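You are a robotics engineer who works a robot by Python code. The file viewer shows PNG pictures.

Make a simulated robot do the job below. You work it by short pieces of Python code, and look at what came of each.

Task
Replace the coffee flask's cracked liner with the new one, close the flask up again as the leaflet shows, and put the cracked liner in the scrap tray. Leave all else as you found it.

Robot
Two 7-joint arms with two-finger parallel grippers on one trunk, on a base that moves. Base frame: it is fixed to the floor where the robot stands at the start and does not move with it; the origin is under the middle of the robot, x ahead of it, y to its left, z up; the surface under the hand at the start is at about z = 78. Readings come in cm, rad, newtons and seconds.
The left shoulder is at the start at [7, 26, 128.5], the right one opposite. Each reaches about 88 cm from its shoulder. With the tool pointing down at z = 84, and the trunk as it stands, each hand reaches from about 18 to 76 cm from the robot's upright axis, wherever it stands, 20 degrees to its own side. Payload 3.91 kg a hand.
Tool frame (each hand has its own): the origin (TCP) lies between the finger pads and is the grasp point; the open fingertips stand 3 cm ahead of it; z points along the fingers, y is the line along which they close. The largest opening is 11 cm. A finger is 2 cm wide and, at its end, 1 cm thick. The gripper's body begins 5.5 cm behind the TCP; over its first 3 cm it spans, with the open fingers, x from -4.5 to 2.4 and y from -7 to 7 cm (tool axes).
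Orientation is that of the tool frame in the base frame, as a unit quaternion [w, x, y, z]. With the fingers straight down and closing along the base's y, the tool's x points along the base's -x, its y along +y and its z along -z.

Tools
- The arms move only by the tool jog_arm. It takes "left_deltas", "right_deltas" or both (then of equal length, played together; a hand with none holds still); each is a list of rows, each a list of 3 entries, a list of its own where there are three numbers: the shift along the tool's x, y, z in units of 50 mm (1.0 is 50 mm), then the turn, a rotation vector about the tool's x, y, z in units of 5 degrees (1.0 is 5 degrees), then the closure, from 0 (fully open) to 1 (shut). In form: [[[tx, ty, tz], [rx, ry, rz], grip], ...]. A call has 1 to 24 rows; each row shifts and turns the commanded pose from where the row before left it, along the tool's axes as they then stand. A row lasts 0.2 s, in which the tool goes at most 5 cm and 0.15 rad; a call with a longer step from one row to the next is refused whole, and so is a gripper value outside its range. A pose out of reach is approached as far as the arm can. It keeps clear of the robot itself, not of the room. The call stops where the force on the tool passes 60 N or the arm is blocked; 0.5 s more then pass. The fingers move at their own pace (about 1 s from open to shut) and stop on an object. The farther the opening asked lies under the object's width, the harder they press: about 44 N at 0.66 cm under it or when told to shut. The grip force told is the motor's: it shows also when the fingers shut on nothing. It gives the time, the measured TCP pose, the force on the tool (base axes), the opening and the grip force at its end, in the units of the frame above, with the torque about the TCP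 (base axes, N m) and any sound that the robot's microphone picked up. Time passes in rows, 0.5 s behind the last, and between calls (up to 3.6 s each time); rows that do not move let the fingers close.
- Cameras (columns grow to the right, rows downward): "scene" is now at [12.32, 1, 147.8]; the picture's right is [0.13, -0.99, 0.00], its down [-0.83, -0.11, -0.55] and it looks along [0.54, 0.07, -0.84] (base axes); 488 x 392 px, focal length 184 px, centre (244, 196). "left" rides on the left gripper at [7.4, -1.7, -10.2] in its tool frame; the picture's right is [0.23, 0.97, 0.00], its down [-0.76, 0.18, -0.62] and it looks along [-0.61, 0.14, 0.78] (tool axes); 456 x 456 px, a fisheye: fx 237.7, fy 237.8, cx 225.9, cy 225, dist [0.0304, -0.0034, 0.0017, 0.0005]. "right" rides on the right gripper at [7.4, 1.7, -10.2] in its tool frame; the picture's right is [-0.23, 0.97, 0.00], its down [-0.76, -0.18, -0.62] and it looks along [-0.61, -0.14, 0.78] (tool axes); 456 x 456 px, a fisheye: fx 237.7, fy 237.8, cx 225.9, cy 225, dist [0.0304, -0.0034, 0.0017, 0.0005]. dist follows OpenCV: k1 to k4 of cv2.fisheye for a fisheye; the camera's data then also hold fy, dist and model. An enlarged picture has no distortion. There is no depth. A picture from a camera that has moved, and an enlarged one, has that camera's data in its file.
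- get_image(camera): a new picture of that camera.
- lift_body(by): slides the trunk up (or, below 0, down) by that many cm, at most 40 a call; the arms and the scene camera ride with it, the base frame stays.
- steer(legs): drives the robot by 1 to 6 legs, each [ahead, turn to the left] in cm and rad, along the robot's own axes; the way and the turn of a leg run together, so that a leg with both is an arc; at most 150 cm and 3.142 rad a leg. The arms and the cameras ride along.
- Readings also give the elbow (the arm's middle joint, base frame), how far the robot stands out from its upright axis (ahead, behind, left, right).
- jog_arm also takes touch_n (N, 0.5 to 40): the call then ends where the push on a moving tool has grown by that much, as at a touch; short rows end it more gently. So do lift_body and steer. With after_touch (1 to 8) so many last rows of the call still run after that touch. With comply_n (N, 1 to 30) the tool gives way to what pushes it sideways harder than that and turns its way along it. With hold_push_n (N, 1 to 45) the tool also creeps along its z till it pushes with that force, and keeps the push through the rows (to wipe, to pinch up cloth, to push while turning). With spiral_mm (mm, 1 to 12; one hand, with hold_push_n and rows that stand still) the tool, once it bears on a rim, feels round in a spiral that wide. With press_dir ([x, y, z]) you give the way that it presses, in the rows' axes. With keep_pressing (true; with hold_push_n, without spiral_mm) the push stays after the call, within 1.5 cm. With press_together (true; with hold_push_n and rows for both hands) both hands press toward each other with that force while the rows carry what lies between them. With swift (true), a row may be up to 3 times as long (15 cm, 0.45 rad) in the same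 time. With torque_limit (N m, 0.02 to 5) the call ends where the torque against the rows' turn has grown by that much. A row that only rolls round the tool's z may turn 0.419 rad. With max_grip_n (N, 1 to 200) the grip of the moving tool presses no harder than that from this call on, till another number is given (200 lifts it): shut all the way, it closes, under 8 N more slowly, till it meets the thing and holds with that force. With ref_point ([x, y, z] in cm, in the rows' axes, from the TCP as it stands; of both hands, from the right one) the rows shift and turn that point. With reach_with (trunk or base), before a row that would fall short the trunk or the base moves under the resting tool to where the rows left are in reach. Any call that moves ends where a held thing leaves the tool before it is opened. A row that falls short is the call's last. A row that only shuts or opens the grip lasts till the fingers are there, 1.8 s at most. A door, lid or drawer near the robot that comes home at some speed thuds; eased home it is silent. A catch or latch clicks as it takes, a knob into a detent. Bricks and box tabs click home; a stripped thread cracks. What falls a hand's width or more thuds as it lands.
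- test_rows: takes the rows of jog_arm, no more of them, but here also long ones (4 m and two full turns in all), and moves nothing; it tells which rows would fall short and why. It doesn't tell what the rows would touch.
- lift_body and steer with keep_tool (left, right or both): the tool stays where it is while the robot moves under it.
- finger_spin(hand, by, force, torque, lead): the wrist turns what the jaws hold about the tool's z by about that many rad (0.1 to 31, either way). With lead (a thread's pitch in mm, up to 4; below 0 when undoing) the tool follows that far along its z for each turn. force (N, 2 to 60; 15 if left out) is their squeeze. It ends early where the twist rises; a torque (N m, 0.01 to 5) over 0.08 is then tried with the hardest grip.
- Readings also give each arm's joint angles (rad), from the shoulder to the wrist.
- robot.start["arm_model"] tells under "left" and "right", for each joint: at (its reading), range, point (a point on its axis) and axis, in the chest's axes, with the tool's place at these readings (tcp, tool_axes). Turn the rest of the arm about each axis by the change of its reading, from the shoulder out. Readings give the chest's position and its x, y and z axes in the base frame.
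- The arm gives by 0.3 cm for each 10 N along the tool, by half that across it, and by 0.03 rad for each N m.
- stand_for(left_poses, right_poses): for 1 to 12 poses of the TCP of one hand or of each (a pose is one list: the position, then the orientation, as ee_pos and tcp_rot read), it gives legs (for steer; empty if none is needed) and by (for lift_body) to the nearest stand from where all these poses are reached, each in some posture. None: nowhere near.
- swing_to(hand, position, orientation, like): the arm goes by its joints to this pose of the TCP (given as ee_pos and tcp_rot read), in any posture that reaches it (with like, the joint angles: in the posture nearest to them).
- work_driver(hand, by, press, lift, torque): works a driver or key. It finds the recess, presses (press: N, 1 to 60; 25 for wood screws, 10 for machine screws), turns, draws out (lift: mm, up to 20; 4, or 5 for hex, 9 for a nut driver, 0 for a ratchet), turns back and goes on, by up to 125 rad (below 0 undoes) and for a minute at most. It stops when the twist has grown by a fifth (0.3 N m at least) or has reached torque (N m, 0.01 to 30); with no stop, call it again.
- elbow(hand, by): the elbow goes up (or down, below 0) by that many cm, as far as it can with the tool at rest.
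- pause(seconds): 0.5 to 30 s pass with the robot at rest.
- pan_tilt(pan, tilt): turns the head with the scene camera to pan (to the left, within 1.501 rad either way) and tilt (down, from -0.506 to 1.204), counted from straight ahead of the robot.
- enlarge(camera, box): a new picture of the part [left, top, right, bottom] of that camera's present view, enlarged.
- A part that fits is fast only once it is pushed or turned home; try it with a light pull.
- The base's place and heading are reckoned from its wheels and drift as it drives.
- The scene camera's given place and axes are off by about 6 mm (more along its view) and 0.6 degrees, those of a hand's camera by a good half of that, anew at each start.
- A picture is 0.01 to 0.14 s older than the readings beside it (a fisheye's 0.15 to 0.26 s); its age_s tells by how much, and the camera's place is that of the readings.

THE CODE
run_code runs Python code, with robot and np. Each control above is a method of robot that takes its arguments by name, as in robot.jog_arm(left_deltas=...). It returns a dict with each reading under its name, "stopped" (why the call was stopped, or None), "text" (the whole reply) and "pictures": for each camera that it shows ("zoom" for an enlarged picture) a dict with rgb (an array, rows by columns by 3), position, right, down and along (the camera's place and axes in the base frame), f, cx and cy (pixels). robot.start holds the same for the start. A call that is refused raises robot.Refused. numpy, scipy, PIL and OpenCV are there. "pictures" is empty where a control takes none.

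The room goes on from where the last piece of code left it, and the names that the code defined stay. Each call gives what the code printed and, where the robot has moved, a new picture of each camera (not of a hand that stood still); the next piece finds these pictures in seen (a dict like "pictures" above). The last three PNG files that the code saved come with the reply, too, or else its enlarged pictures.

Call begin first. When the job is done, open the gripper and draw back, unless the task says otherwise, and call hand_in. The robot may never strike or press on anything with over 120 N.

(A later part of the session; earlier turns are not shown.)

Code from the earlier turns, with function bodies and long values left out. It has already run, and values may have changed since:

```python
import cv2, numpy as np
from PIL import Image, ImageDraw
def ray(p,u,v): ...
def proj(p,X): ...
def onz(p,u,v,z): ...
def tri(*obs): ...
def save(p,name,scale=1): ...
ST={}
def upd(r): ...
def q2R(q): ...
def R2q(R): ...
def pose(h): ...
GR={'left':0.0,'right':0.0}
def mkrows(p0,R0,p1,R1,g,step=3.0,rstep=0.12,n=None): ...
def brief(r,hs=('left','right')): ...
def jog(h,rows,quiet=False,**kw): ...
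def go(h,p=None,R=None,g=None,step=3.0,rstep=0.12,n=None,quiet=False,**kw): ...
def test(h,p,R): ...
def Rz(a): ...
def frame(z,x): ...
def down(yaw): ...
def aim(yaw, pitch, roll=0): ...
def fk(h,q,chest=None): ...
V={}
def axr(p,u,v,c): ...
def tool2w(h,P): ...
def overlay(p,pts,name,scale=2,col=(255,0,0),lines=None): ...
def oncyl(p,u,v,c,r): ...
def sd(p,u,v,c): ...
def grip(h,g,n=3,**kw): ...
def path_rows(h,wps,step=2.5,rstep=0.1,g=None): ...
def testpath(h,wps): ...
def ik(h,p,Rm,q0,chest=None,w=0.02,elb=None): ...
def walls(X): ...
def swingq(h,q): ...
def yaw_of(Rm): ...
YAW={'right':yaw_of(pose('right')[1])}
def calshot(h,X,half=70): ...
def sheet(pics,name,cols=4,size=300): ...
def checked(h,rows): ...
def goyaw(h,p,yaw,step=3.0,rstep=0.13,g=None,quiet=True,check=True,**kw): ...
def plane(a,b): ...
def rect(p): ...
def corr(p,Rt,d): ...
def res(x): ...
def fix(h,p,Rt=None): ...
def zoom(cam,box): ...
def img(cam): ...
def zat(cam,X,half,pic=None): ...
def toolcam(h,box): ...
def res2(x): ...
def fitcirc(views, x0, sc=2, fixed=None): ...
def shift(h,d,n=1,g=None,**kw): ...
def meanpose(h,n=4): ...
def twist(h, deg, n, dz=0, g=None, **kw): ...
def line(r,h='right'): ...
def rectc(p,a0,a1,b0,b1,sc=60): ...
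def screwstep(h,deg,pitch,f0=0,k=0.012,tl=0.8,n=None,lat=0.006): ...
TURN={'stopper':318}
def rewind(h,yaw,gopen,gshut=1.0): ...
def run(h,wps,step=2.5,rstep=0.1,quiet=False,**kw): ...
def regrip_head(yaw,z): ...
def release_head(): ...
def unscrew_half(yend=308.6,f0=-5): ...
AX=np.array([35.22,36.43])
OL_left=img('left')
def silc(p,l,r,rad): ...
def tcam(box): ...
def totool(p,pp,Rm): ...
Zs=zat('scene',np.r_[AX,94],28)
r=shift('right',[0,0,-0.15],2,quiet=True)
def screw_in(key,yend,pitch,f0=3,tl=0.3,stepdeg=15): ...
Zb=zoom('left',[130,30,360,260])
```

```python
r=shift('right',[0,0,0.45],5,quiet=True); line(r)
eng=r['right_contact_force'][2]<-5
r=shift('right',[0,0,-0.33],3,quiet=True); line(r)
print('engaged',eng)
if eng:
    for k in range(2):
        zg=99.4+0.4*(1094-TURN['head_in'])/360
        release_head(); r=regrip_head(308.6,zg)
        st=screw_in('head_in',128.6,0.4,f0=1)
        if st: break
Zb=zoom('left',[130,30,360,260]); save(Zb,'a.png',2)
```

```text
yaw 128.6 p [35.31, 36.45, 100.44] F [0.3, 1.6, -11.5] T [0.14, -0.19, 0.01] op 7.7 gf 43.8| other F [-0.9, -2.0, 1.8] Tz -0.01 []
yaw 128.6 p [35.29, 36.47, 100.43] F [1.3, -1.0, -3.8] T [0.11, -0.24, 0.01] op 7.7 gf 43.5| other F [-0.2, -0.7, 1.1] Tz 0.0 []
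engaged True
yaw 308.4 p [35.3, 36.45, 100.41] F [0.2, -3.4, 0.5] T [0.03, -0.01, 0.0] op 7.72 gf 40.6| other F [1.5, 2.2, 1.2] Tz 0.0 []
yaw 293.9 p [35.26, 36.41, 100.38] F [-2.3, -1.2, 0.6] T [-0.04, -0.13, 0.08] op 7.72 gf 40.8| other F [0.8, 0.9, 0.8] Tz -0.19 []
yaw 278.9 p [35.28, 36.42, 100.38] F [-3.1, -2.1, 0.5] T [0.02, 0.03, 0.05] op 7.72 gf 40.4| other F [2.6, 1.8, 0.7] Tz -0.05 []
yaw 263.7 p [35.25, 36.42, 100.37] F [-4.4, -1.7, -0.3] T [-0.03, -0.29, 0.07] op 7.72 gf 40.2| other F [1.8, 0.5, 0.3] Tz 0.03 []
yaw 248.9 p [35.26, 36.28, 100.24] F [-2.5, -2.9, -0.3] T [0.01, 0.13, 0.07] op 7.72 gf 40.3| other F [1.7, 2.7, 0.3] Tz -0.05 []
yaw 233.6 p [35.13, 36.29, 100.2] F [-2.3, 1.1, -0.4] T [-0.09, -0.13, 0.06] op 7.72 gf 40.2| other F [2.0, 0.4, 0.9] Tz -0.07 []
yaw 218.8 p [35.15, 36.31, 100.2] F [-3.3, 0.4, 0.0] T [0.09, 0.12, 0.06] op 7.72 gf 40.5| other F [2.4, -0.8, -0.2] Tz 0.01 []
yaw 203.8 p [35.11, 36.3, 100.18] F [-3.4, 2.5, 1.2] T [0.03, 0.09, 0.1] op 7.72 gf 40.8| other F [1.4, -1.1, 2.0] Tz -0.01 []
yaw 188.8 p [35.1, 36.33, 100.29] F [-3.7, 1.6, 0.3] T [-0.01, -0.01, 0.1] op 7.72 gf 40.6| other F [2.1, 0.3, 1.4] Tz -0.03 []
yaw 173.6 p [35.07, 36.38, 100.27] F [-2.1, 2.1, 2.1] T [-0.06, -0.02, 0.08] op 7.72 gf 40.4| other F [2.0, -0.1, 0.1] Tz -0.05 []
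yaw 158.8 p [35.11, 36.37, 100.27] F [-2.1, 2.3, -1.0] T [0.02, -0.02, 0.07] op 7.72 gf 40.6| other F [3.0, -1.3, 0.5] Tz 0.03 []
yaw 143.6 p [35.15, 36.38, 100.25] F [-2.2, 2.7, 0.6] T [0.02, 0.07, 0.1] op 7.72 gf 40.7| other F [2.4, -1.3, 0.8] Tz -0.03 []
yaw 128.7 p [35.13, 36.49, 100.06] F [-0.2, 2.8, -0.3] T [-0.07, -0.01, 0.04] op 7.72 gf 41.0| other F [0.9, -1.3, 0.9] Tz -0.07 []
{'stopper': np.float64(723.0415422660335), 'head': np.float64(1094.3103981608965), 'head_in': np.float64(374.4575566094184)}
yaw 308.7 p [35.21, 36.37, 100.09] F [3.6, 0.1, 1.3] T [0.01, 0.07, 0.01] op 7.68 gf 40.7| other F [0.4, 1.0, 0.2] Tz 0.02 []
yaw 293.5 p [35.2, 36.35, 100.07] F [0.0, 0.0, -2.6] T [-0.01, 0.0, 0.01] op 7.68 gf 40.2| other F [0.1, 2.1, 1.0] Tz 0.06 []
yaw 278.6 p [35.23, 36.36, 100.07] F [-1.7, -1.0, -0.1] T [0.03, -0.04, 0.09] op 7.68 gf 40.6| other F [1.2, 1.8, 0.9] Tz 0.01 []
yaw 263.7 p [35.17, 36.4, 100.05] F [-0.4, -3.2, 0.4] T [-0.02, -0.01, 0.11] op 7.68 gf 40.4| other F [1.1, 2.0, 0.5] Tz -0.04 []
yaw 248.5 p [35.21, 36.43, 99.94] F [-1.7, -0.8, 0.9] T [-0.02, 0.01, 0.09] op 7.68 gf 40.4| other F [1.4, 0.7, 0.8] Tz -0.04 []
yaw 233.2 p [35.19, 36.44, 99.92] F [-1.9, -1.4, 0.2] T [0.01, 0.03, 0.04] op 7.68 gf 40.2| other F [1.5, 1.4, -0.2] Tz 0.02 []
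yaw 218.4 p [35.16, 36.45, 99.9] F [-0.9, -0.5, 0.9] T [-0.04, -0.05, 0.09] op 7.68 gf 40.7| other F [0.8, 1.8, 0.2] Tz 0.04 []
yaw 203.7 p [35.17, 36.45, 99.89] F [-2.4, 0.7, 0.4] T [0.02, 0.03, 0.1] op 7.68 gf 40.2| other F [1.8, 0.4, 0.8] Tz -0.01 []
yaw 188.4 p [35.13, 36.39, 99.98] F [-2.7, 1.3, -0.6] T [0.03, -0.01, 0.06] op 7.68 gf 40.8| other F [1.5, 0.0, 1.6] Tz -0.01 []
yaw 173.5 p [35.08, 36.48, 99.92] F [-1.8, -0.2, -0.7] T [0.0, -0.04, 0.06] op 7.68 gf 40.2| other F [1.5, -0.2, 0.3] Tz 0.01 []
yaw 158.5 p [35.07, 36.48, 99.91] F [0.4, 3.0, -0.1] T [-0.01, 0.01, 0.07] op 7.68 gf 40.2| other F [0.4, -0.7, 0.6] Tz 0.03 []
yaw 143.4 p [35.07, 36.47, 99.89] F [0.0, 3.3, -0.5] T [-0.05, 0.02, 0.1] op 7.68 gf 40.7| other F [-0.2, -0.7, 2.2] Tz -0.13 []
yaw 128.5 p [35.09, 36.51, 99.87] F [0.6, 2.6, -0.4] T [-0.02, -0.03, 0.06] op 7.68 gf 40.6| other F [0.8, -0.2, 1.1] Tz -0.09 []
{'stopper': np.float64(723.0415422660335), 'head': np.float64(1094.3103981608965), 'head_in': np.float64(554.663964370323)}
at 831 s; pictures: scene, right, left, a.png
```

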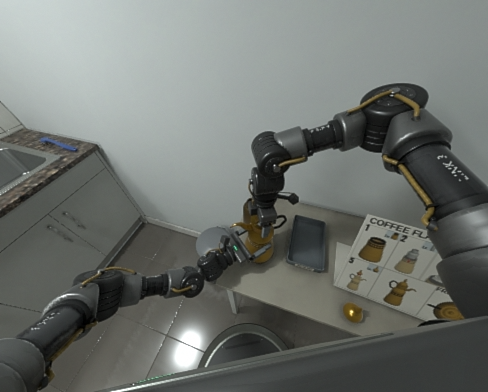

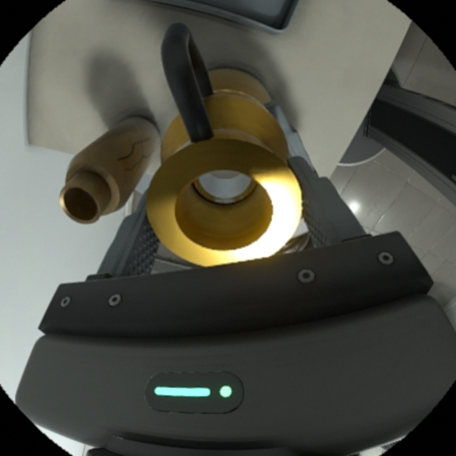

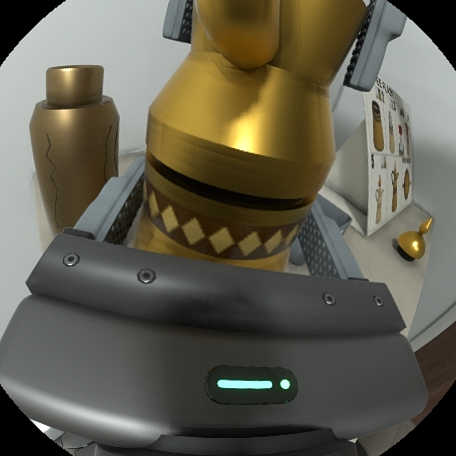

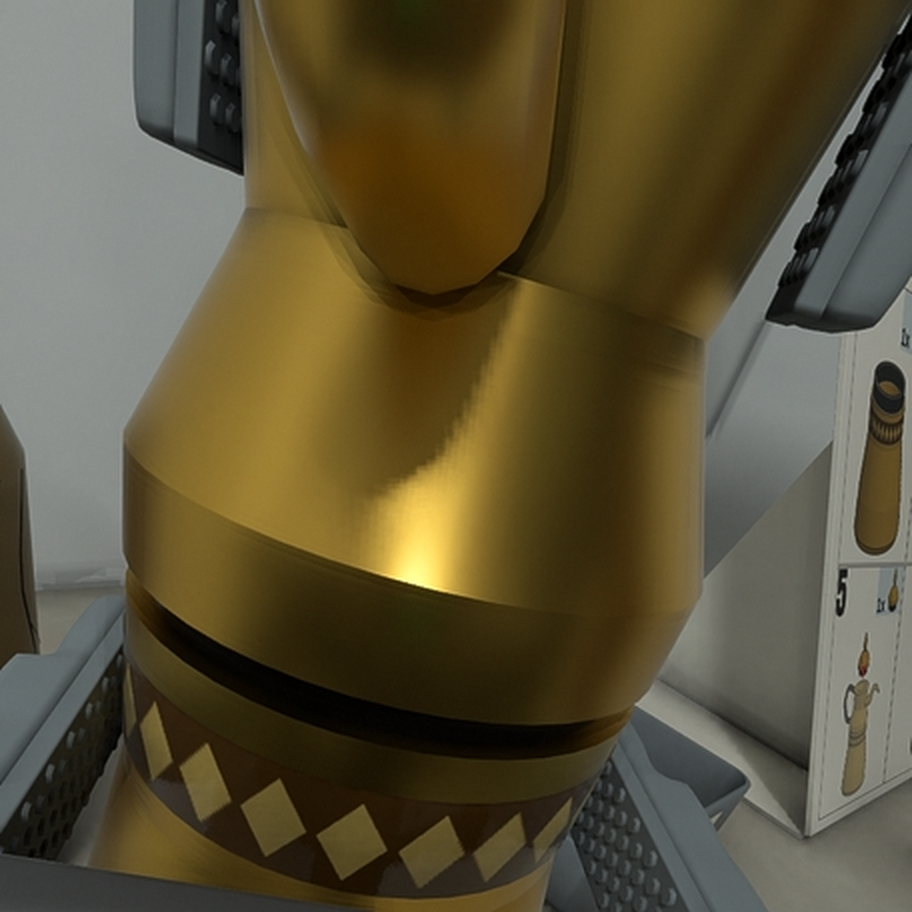

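```python
_line=line
def line(r,h='right'): pass
for k in range(2):
    zg=99.35+0.4*(1094-TURN['head_in'])/360
    release_head(); r=regrip_head(309.6,zg)
    LOG=[]
    st=screw_in('head_in',128.6,0.4,f0=1)
    print(np.round(np.array(LOG),2).T)
    if st: break
line=_line
Zb=zoom('left',[130,30,360,260]); save(Zb,'a.png',2)
```

```text
{'stopper': np.float64(723.0415422660335), 'head': np.float64(1094.3103981608965), 'head_in': np.float64(734.5602377426517)}
[[294.65 279.65 264.73 249.8  234.87 219.62 204.82 189.76 174.84 159.72
  144.83 129.69]
 [100.    99.98  99.94  99.93  99.91  99.82  99.81  99.83  99.8   99.79
   99.7   99.69]
 [  3.2    0.9    3.3    2.6    3.3    3.4    3.3    1.3   -1.1    0.9
    2.4    0.9 ]
 [  0.09   0.06   0.07   0.06   0.02   0.05   0.08   0.05   0.08   0.07
    0.05   0.05]]
{'stopper': np.float64(723.0415422660335), 'head': np.float64(1094.3103981608965), 'head_in': np.float64(914.7126829794937)}
[[294.75 279.66 264.89 249.64 234.51 219.62 204.71 189.87 174.73 159.61
  144.72 129.69]
 [ 99.6   99.8   99.78  99.74  99.73  99.71  99.58  99.57  99.56  99.54
   99.61  99.6 ]
 [  3.3    0.2    4.     2.8   -0.5    2.8    3.6    0.1    0.2   -0.2
    1.9    1.4 ]
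 [  0.05   0.11   0.11   0.08   0.03   0.06   0.06   0.07   0.04   0.05
    0.06   0.09]]
at 886 s; pictures: scene, right, left, a.png
```

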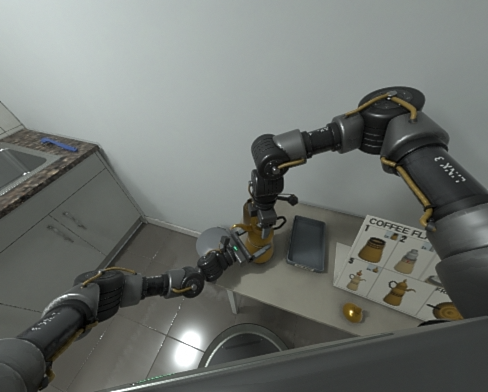

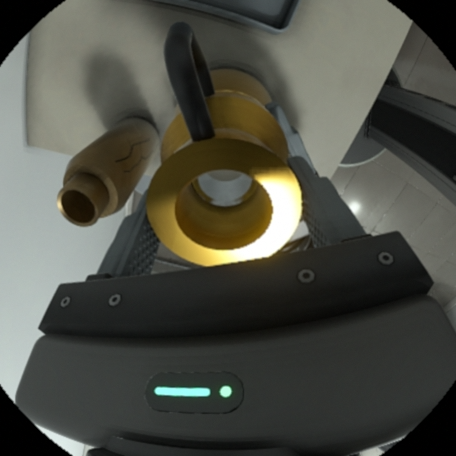

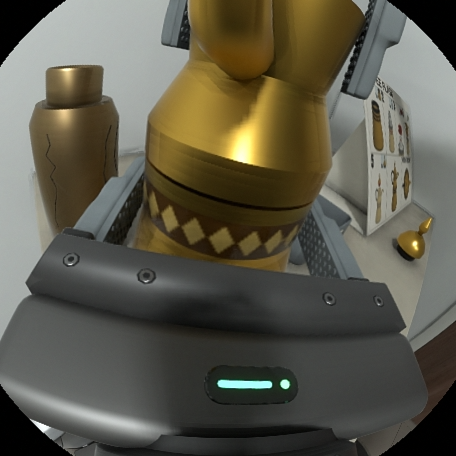

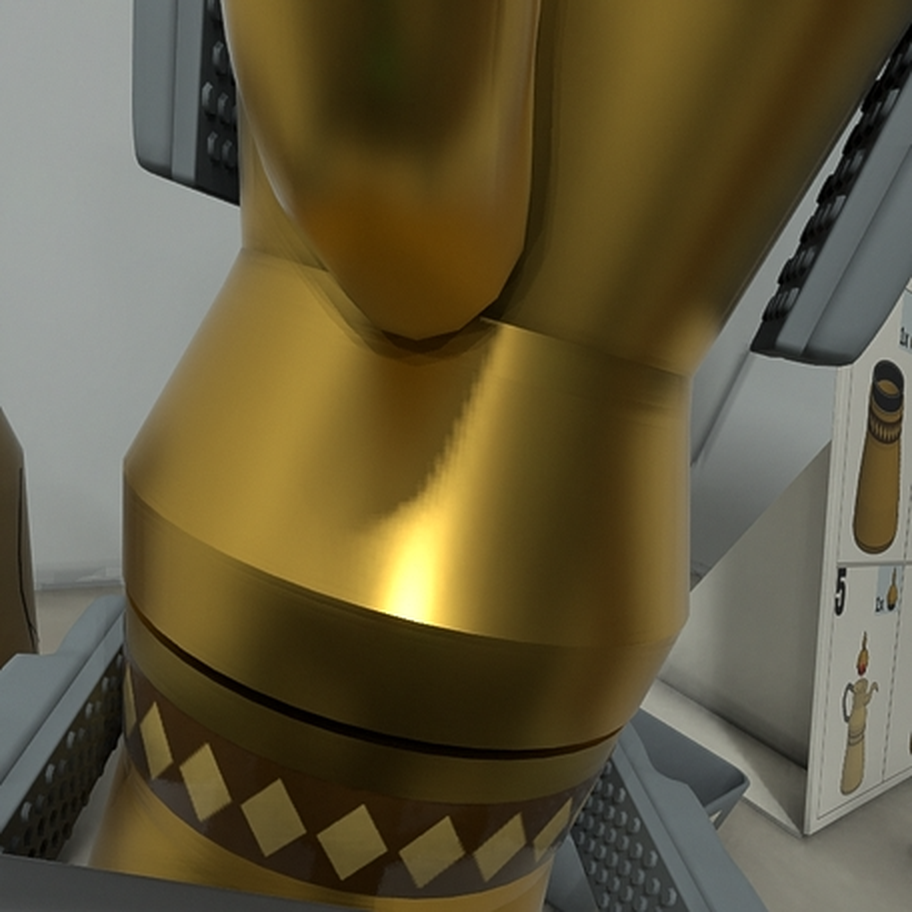

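```python
release_head(); r=regrip_head(310,99.55)
y0=YAW['right']
while YAW['right']>185:
    r=screwstep('right',-15,0.4,f0=1,tl=0.25); line(r)
    if r['stopped'] or r['right_torque'][2]>0.18: break
while YAW['right']>100:
    r=screwstep('right',-3,0.4,f0=1,tl=0.5,n=3); line(r)
    if r['stopped'] or r['right_torque'][2]>0.56: break
TURN['head_in']+=y0-YAW['right']; print(TURN)
Zb=zoom('left',[130,30,360,260]); save(Zb,'a.png',2)
```

```text
yaw 309.9 p [35.4, 36.42, 99.45] F [-1.3, 2.6, 0.5] T [0.01, 0.01, 0.0] op 7.73 gf 40.9| other F [0.5, -0.8, 1.4] Tz 0.06 []
yaw 295.2 p [35.36, 36.44, 99.42] F [-0.9, -0.6, 0.3] T [-0.02, 0.04, 0.08] op 7.73 gf 41.0| other F [1.5, 1.7, -0.2] Tz -0.05 []
yaw 279.8 p [35.38, 36.46, 99.42] F [-2.9, -2.1, -0.4] T [0.0, -0.01, 0.1] op 7.73 gf 41.0| other F [3.4, 1.1, -0.2] Tz -0.05 []
yaw 265.2 p [35.22, 36.33, 99.51] F [-1.7, -1.8, 0.8] T [0.03, -0.03, 0.05] op 7.73 gf 40.7| other F [1.4, 1.4, 0.1] Tz 0.02 []
yaw 249.6 p [35.24, 36.33, 99.5] F [-2.1, -1.7, -0.1] T [0.11, 0.11, 0.02] op 7.73 gf 40.9| other F [1.1, 1.5, -0.4] Tz 0.03 []
yaw 235.0 p [35.26, 36.33, 99.49] F [-4.2, 0.5, 0.9] T [-0.03, 0.01, 0.1] op 7.73 gf 41.0| other F [4.0, 0.9, 0.1] Tz 0.04 []
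yaw 219.9 p [35.21, 36.35, 99.47] F [-3.6, -0.5, 2.0] T [0.01, 0.02, 0.07] op 7.73 gf 40.9| other F [3.6, 1.0, -0.6] Tz -0.02 []
yaw 205.0 p [35.23, 36.52, 99.28] F [-1.4, 0.3, 2.7] T [0.1, 0.04, 0.09] op 7.73 gf 40.5| other F [0.6, 2.1, 0.6] Tz -0.03 []
yaw 189.9 p [35.22, 36.55, 99.26] F [-2.2, -1.4, 1.0] T [0.04, -0.01, 0.07] op 7.73 gf 41.1| other F [1.2, 2.0, 0.8] Tz -0.02 []
yaw 174.8 p [35.24, 36.54, 99.26] F [-2.9, 2.1, -0.6] T [-0.08, -0.04, 0.12] op 7.73 gf 40.7| other F [1.6, -0.2, -0.3] Tz 0.05 []
yaw 171.9 p [35.23, 36.56, 99.25] F [-2.3, 2.1, 3.0] T [-0.02, 0.04, 0.09] op 7.73 gf 41.1| other F [2.3, 1.3, -0.2] Tz -0.07 []
yaw 169.4 p [35.24, 36.57, 99.25] F [-3.0, 1.2, 0.7] T [0.0, -0.01, 0.17] op 7.73 gf 41.3| other F [0.9, 0.1, -0.4] Tz -0.06 []
yaw 166.1 p [35.23, 36.55, 99.24] F [0.5, 2.6, 0.8] T [0.08, -0.01, 0.22] op 7.73 gf 40.9| other F [1.7, 0.5, 0.8] Tz -0.12 []
yaw 163.6 p [35.23, 36.56, 99.24] F [1.3, 2.2, 0.9] T [-0.04, -0.05, 0.29] op 7.73 gf 40.8| other F [1.1, -0.3, 0.0] Tz -0.18 []
yaw 160.5 p [35.24, 36.56, 99.23] F [1.4, 0.8, 0.7] T [0.0, -0.01, 0.34] op 7.73 gf 41.1| other F [0.8, 0.0, -0.1] Tz -0.27 []
yaw 157.6 p [35.22, 36.53, 99.24] F [1.4, 2.7, 0.7] T [0.03, -0.05, 0.4] op 7.73 gf 40.4| other F [1.0, 0.2, 0.8] Tz -0.26 []
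yaw 154.7 p [35.25, 36.56, 99.23] F [-0.7, -0.1, -0.4] T [0.0, 0.03, 0.46] op 7.73 gf 40.3| other F [2.4, 0.3, 0.0] Tz -0.32 []
yaw 152.0 p [35.23, 36.63, 99.4] F [-0.1, -0.3, 2.7] T [-0.04, -0.01, 0.54] op 7.73 gf 40.8| other F [2.4, 0.1, -0.1] Tz -0.4 []
yaw 149.3 p [35.23, 36.64, 99.4] F [-1.0, 0.0, 4.5] T [-0.03, 0.03, 0.53] op 7.73 gf 39.8| other F [2.5, 1.3, -0.5] Tz -0.46 []
yaw 146.2 p [35.22, 36.61, 99.4] F [1.8, 0.7, 1.6] T [-0.02, -0.07, 0.56] op 7.73 gf 40.6| other F [1.4, -0.7, 0.2] Tz -0.48 []
yaw 143.2 p [35.24, 36.62, 99.39] F [-0.6, 0.2, 0.7] T [0.02, 0.02, 0.59] op 7.73 gf 41.0| other F [1.0, 0.5, -0.6] Tz -0.5 []
{'stopper': np.float64(723.0415422660335), 'head': np.float64(1094.3103981608965), 'head_in': np.float64(1081.491702609665)}
at 921 s; pictures: scene, right, left, a.png
```

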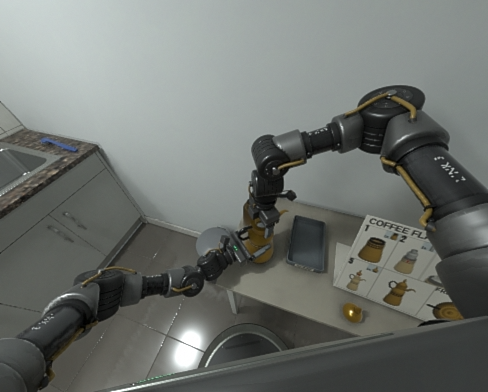

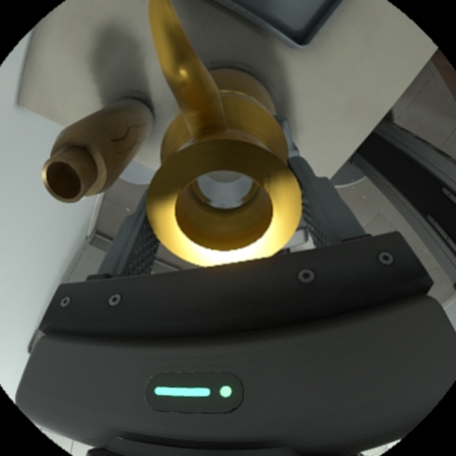

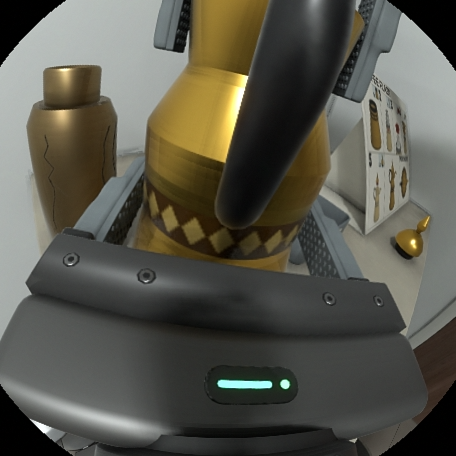

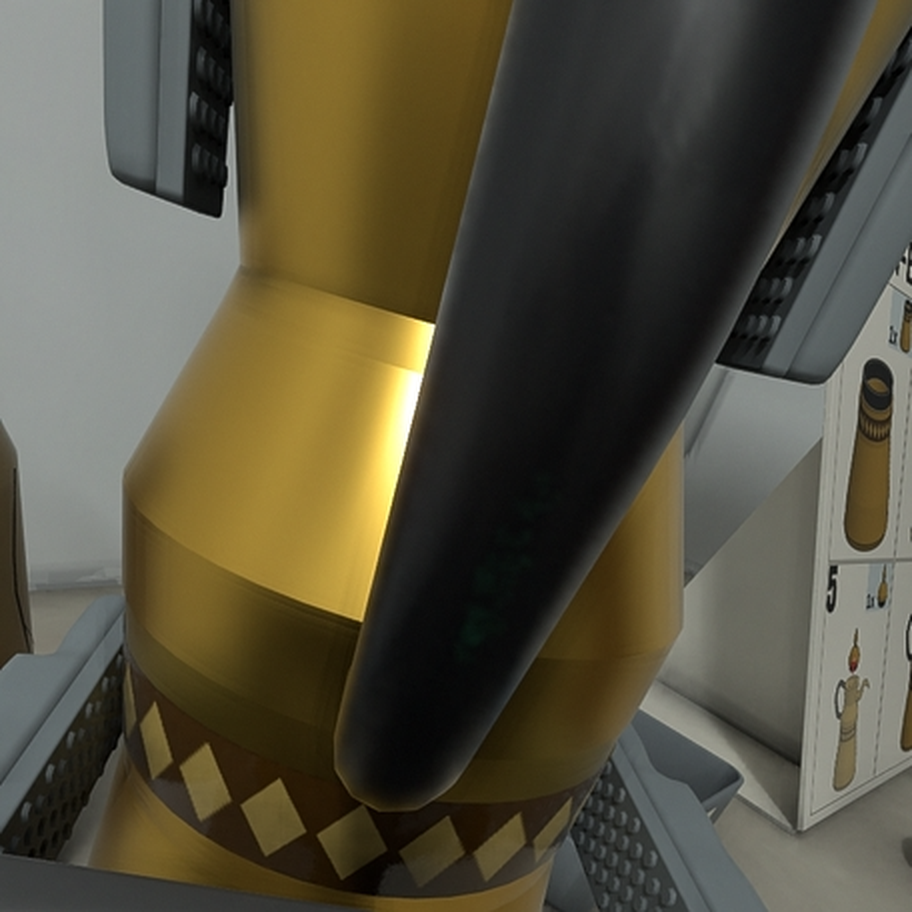

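```python
y0=YAW['right']
for i in range(10):
    r=screwstep('right',-1.2,0.4,f0=1,tl=0.4,n=2); line(r)
    if r['stopped'] or r['right_torque'][2]>0.70: break
TURN['head_in']+=y0-YAW['right']; print(TURN)
```

```text
yaw 141.7 p [35.21, 36.61, 99.4] F [1.8, 1.5, -0.5] T [-0.02, -0.02, 0.73] op 7.73 gf 40.5| other F [1.7, -0.4, 0.1] Tz -0.66 []
{'stopper': np.float64(723.0415422660335), 'head': np.float64(1094.3103981608965), 'head_in': np.float64(1082.9409084511376)}
at 922 s; pictures: scene
```

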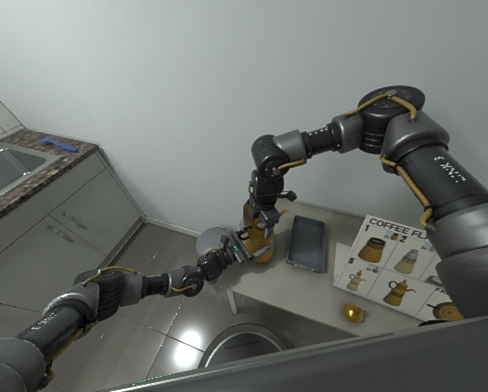

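```python
r=twist('right',-0.5,2); line(r)
r=upd(robot.pause(seconds=1)); line(r)
r=twist('right',1.8,2); line(r)
HEAD_yaw=YAW['right']
release_head(); line(ST|{'text':''})
upd(robot.pause(seconds=0.5))
Zb=zoom('left',[130,30,360,260]); save(Zb,'a.png',2)
ZH=zoom('right',[150,90,300,240]); save(ZH,'b.png',2)
```

```text
yaw 141.5 p [35.2, 36.6, 99.4] F [0.5, 1.1, 0.3] T [-0.04, 0.02, 0.7] op 7.73 gf 40.7| other F [0.5, -1.1, -0.2] Tz -0.65 []
yaw 141.5 p [35.2, 36.61, 99.4] F [1.9, 1.6, -0.7] T [0.01, 0.0, 0.65] op 7.73 gf 41.0| other F [1.1, -0.3, 1.2] Tz -0.65 []
yaw 142.1 p [35.21, 36.62, 99.4] F [-0.8, 0.2, 0.0] T [0.19, -0.21, 0.02] op 7.73 gf 40.6| other F [2.1, -1.2, 0.2] Tz -0.14 []
yaw 141.9 p [35.27, 36.29, 106.95] F [0.1, -0.1, -0.2] T [-0.02, 0.03, -0.05] op 9.72 gf 0.1| other F [-0.5, 1.2, -1.0] Tz 0.03 ['']
at 930 s; pictures: scene, right, a.png, b.png
```

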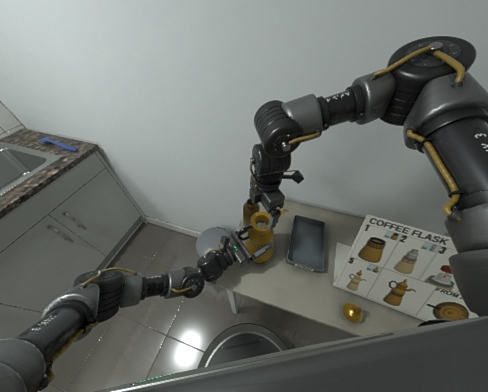

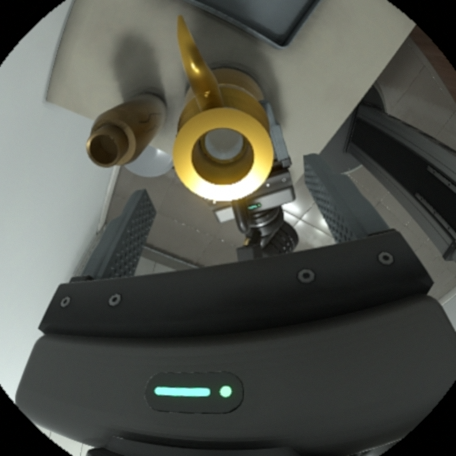

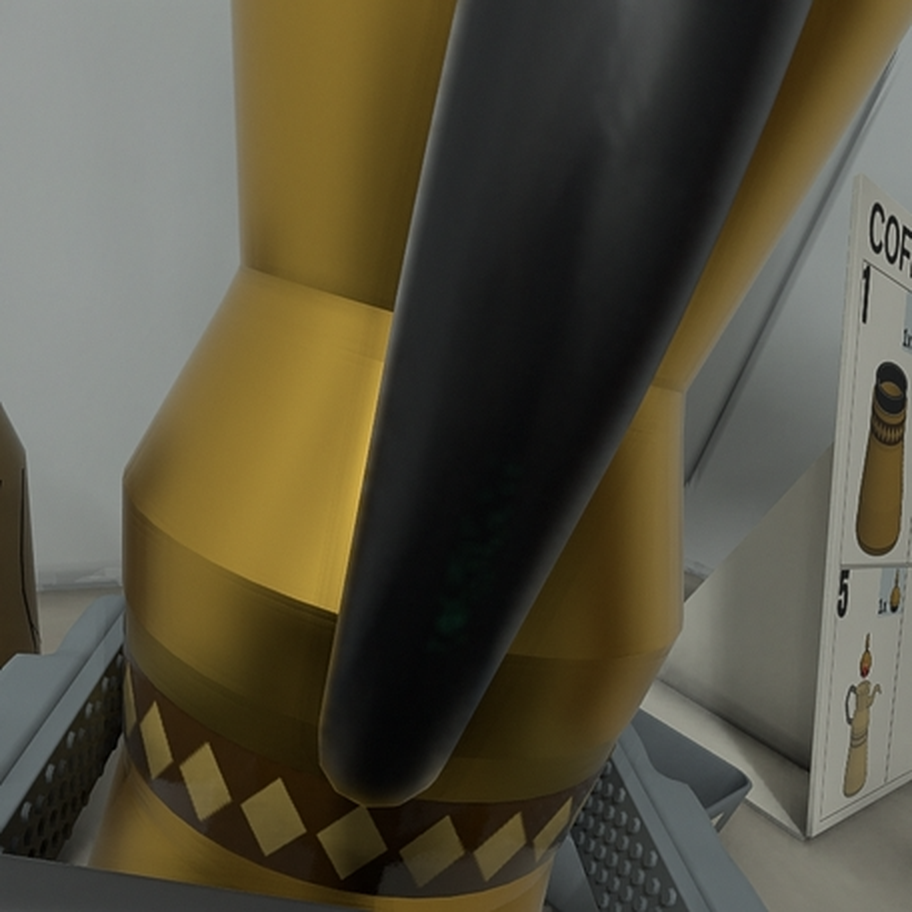

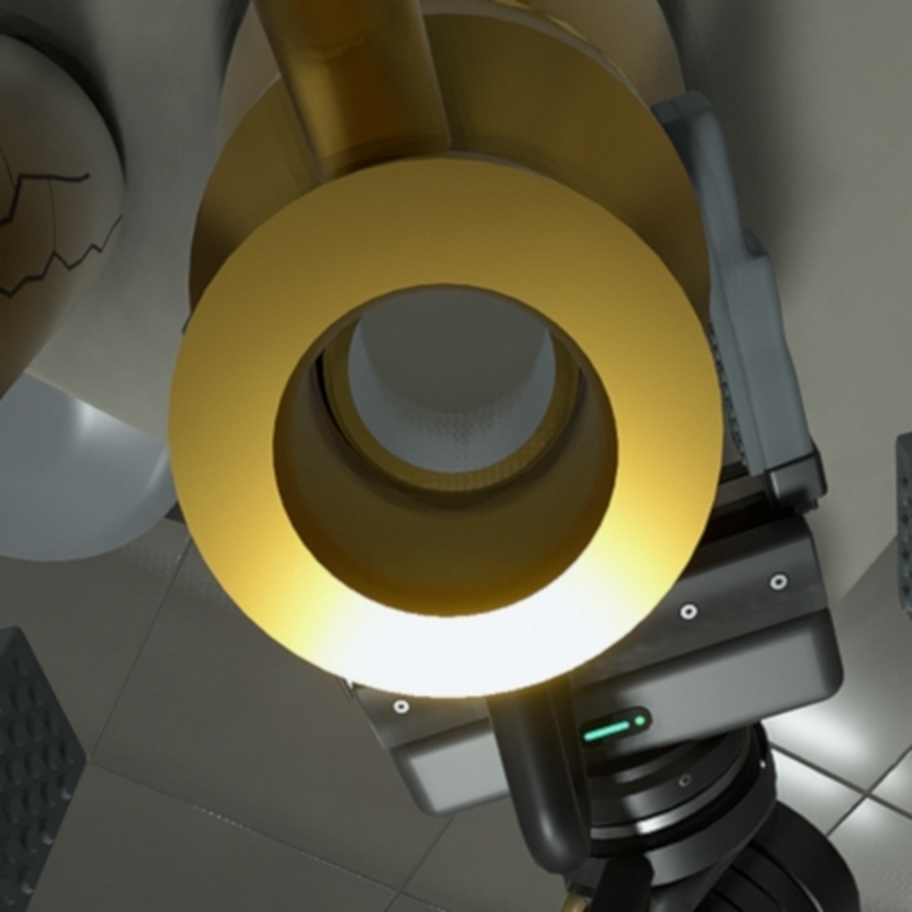

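```python
def bandprof(p,c,zb=89.75,r=4.76):
    ang=np.radians(np.arange(95,190,0.25)); X=np.c_[c[0]+r*np.cos(ang),c[1]+r*np.sin(ang),np.full_like(ang,zb)]
    uv=proj(p,X).astype(np.float32)-0.5
    g=cv2.remap(np.asarray(p['rgb']).astype(np.uint8),uv[:,0][None],uv[:,1][None],cv2.INTER_LINEAR)[0].astype(float)
    return np.degrees(ang),g[:,1]
from scipy.signal import find_peaks
from scipy.ndimage import gaussian_filter1d
for n,p in [('before',V['l11']),('head off',V['l12']),('old out',OL_left),('now',img('left'))]:
    a,g=bandprof(p,[35.1,36.6],89.9); g=gaussian_filter1d(g,12); pk,_=find_peaks(g,prominence=2); print(n,a[pk])
Image.fromarray(np.hstack([np.asarray(V['l11']['rgb'])[100:280,100:350],np.asarray(img('left')['rgb'])[100:280,100:350]]).astype(np.uint8)).resize((1750,630),Image.LANCZOS).save('a.png')
```

```text
before [107.25 119.25 136.75 151.25 165.75 180.5 ]
head off [109.   121.25 136.75 153.   167.75 182.  ]
old out [110.  123.  138.  153.5 167.5 182.5]
now [113.   128.   160.25 173.   184.5 ]
at 930 s; pictures: a.png
```

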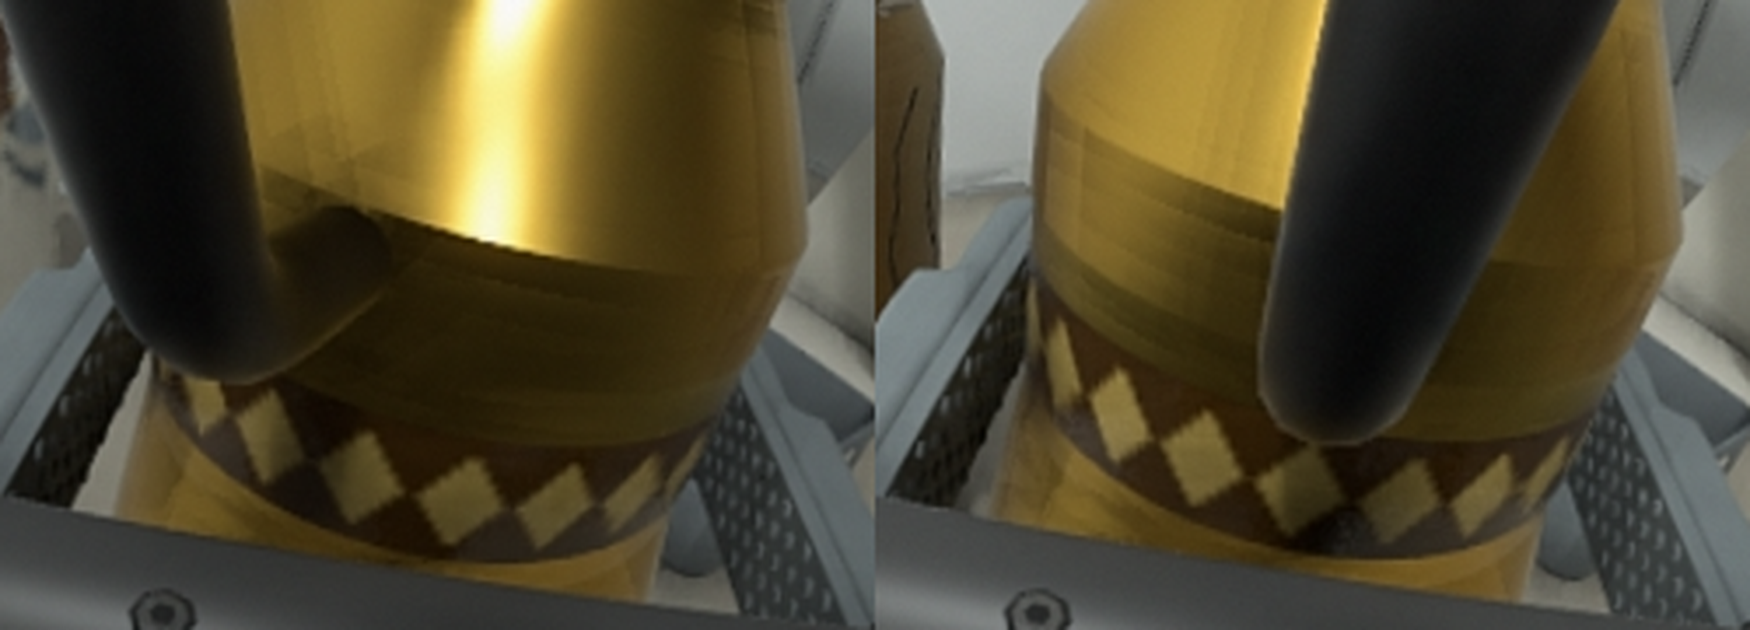

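```python
r=regrip_head(141.9,99.35)
for i in range(8):
    r=screwstep('right',-1.2,0.4,f0=1,tl=0.8,n=2); line(r)
    if r['stopped'] or r['right_torque'][2]>0.83 or YAW['right']<136.0: break
r=twist('right',2.0,2); line(r)
HEAD_yaw=YAW['right']
release_head(); upd(robot.pause(seconds=0.5))
Zb=zoom('left',[130,30,360,260]); save(Zb,'a.png',2)
ZH=zoom('right',[150,90,300,240]); save(ZH,'b.png',2)
```

```text
yaw 141.9 p [35.3, 36.39, 99.12] F [0.6, 2.3, 0.3] T [-0.01, -0.03, -0.07] op 7.68 gf 40.4| other F [0.3, -0.1, 1.2] Tz 0.05 []
yaw 141.2 p [35.31, 36.39, 99.11] F [2.6, 1.3, -0.4] T [-0.06, 0.01, 0.27] op 7.68 gf 39.6| other F [0.2, 1.6, 0.9] Tz -0.22 []
yaw 140.7 p [35.33, 36.37, 99.11] F [0.3, 0.9, 0.2] T [-0.01, -0.01, 0.53] op 7.68 gf 40.2| other F [2.4, 0.4, -0.2] Tz -0.32 []
yaw 139.3 p [35.28, 36.41, 99.1] F [-0.8, -1.5, 2.1] T [0.05, -0.08, 0.54] op 7.68 gf 40.6| other F [2.0, 0.4, 0.0] Tz -0.43 []
yaw 138.3 p [35.25, 36.43, 99.1] F [-1.7, -0.9, 0.7] T [-0.04, 0.01, 0.49] op 7.67 gf 40.5| other F [3.3, 0.1, 0.2] Tz -0.3 []
yaw 137.0 p [35.06, 36.52, 99.15] F [-0.3, 1.6, 0.8] T [0.04, -0.03, 0.39] op 7.66 gf 39.1| other F [1.5, 0.7, 0.2] Tz -0.56 []
yaw 135.3 p [35.08, 36.52, 99.14] F [-2.1, -0.2, 0.8] T [-0.02, 0.03, 0.3] op 7.65 gf 38.0| other F [1.8, -0.1, 0.4] Tz -0.56 []
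yaw 136.0 p [35.07, 36.47, 99.13] F [-1.1, -1.7, 4.0] T [-0.09, 0.11, -0.37] op 7.62 gf 37.6| other F [1.6, -0.4, 0.0] Tz -0.09 []
at 946 s; pictures: scene, right, a.png, b.png
```

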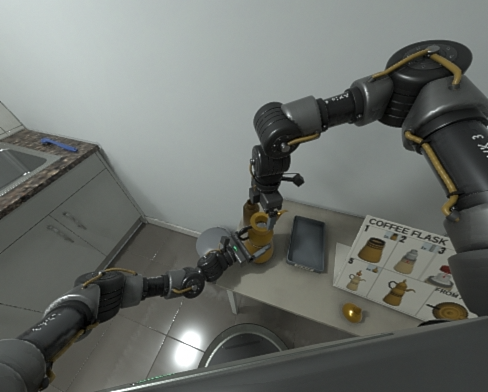

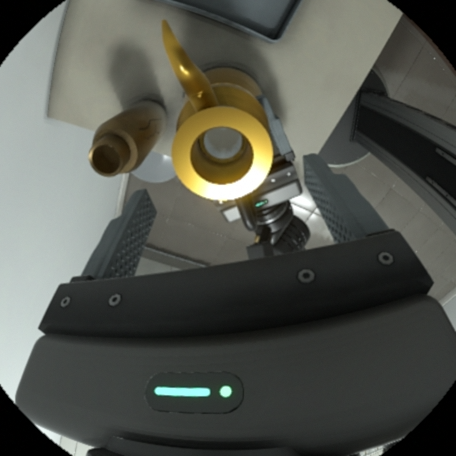

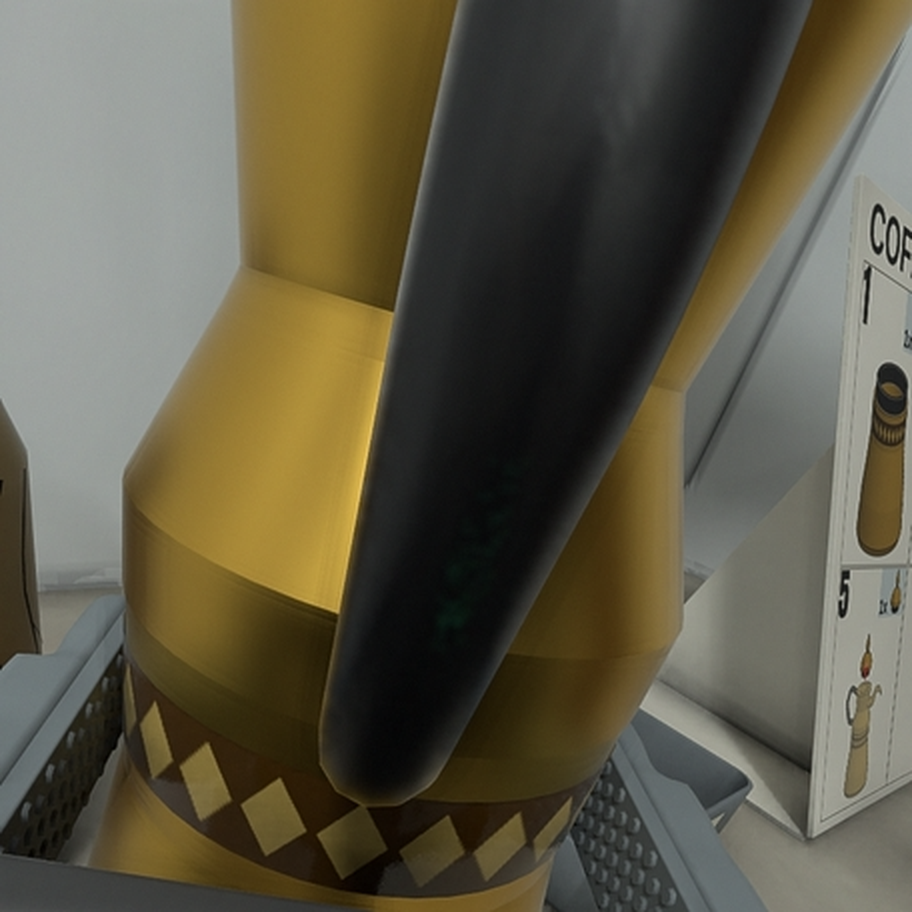

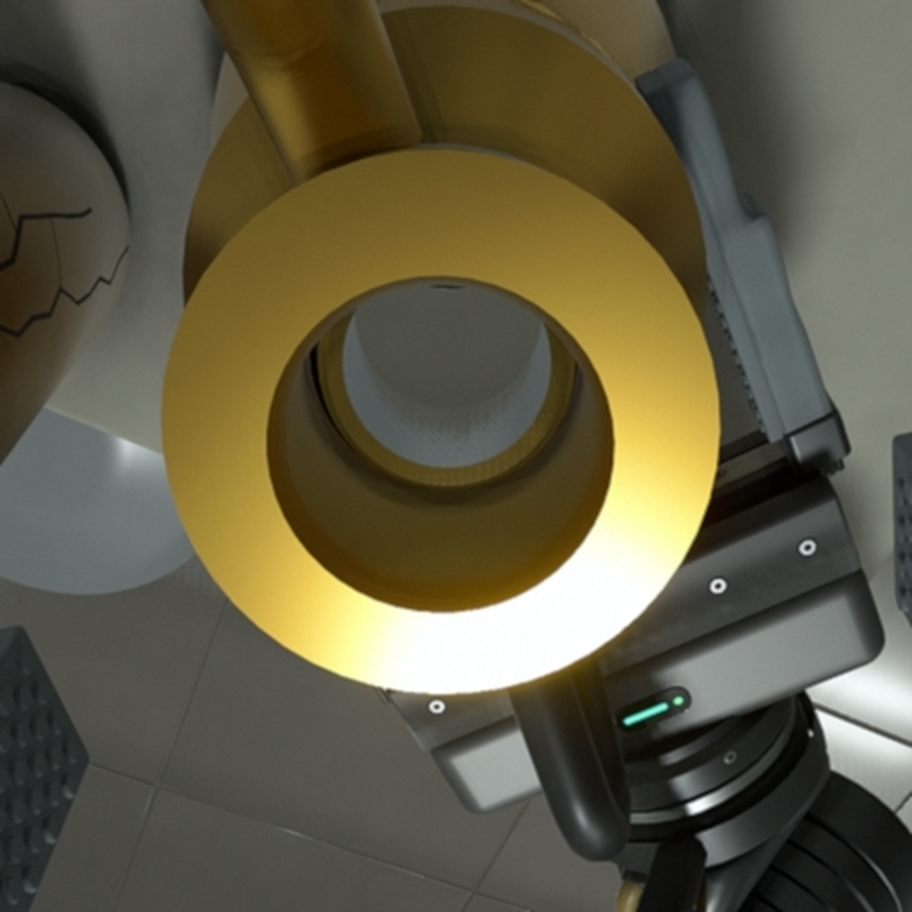

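```python
x2,e=fitcirc([(ZH,[(267,440),(614,440),(440,276),(440,611)])],[35.3,36.3,99.66,2.4],fixed={2:99.66}); print(x2,e)
r=grip('right',0.3,2,quiet=True)
r=run('right',[([39,20,108],down(140)),([34,12,94],down(150)),([29.5,-1.8,90.5],down(150))],step=2,quiet=True)
YAW['right']=150
r=run('right',[([28.2,-1.15,87],down(150)),([28.02,-1.14,84.5],down(150))],step=0.8,touch_n=3)
Zt=tcam([150,110,300,260]); save(Zt,'a.png',2)
```

```text
[35.324 36.533 99.66   2.411] [ 0.  0. -0. -0.]
right p [28.06, -1.11, 84.61] q [-0.002, 0.966, -0.26, -0.002] F [-0.3, 0.3, 0.6] T [-0.02, -0.02, -0.01] open 7.75 gf 0.0 elb [42.19, -18.9, 122.34] j [1.028, 1.201, -2.133, 2.342, -0.759, -0.826, 0.412]
  > right joints allow a turn about the tool's z of: [2.618, -3.316]
at 956 s; pictures: scene, right, a.png
```

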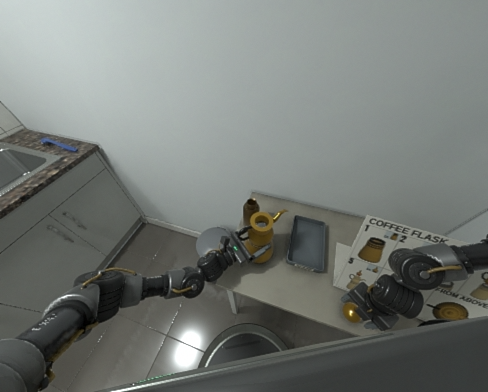

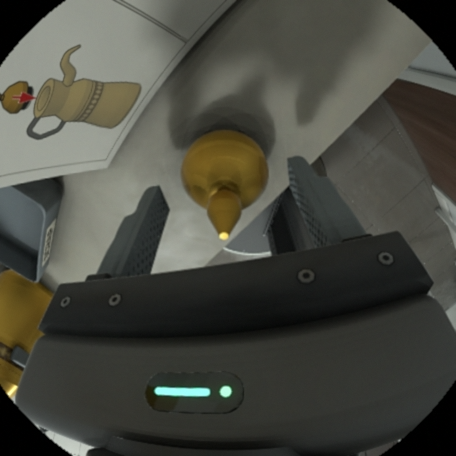

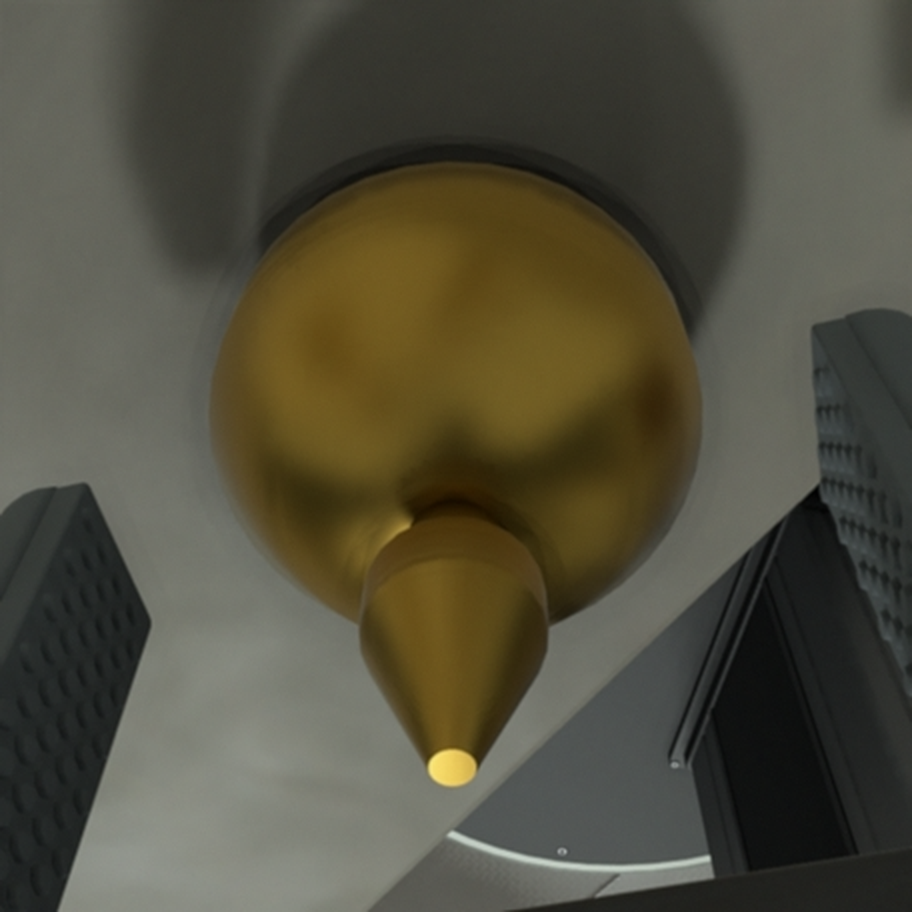

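```python
print(pose('right'), pose('left'), YAW, GR)
a=img('scene'); b=img('right')
save(a,'s.png',2); save(b,'r.png',2)
```

```text
(array([28.06, -1.11, 84.61]), array([[ 0.865, -0.502, -0.003],
       [-0.502, -0.865,  0.005],
       [-0.005, -0.003, -1.   ]])) (array([33.6 , 37.46, 89.12]), array([[-0.008, -0.499,  0.867],
       [ 0.004, -0.867, -0.499],
       [ 1.   , -0.001,  0.009]])) {'right': np.float64(149.87192825680765)} {'left': 1.0, 'right': 0.3}
at 956 s; pictures: s.png, r.png
```

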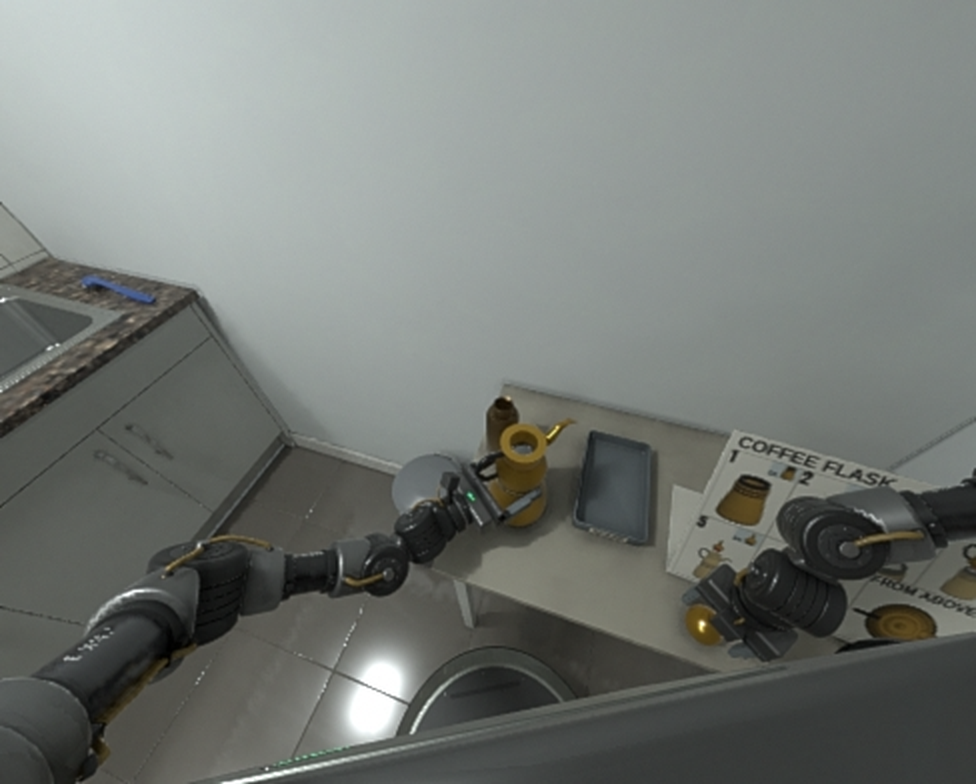

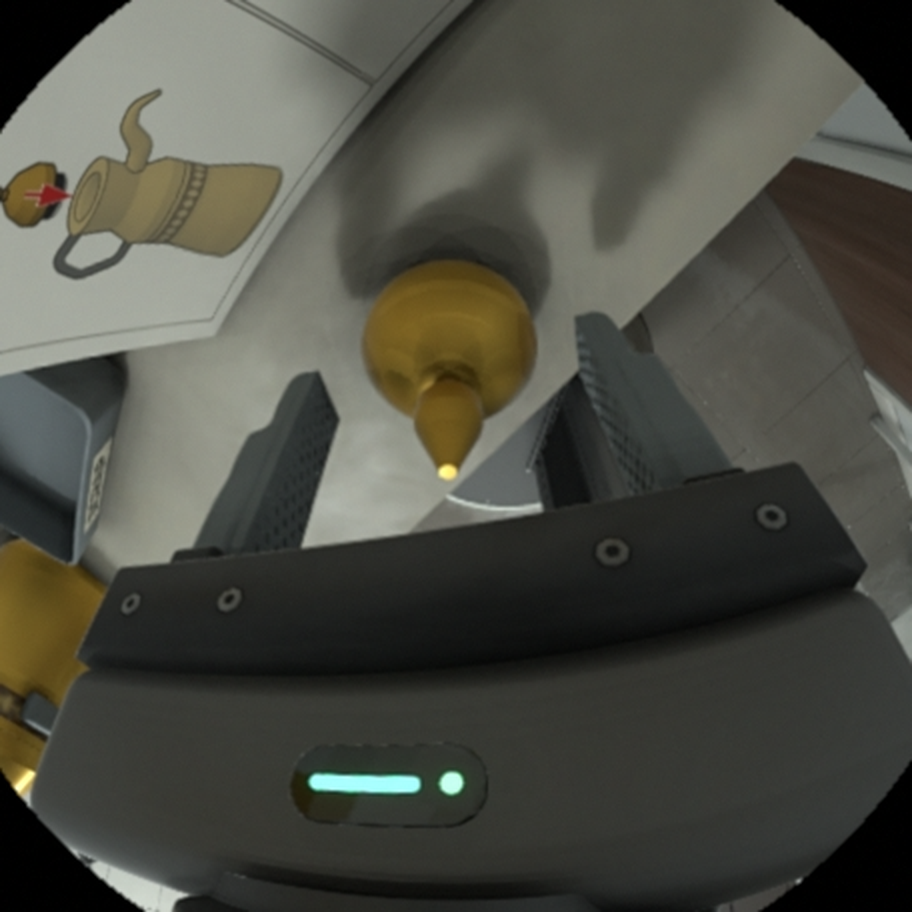

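```python
r=goyaw('right',[28.02,-1.14,82.55],150,step=1.0,touch_n=6); line(r)
Zt=tcam([150,110,300,260]); save(Zt,'zt.png',2)
for X in [[0,0,4.45],[0,0,2.2],[0,0,0],[0,0,-2],[0,0,-3.7]]:
    print(X, 2*proj(Zt,[X])[0])
```

```text
yaw 149.9 p [27.95, -1.24, 82.44] F [0.4, 0.1, 1.7] T [0.0, 0.01, -0.01] op 7.75 gf 0.0| other F [1.1, 2.0, -0.3] Tz 0.12 []
[0, 0, 4.45] [455.975 427.705]
[0, 0, 2.2] [455.212 523.92 ]
[0, 0, 0] [454.25  645.343]
[0, 0, -2] [453.099 790.561]
[0, 0, -3.7] [451.809 953.337]
at 958 s; pictures: scene, right, zt.png
```

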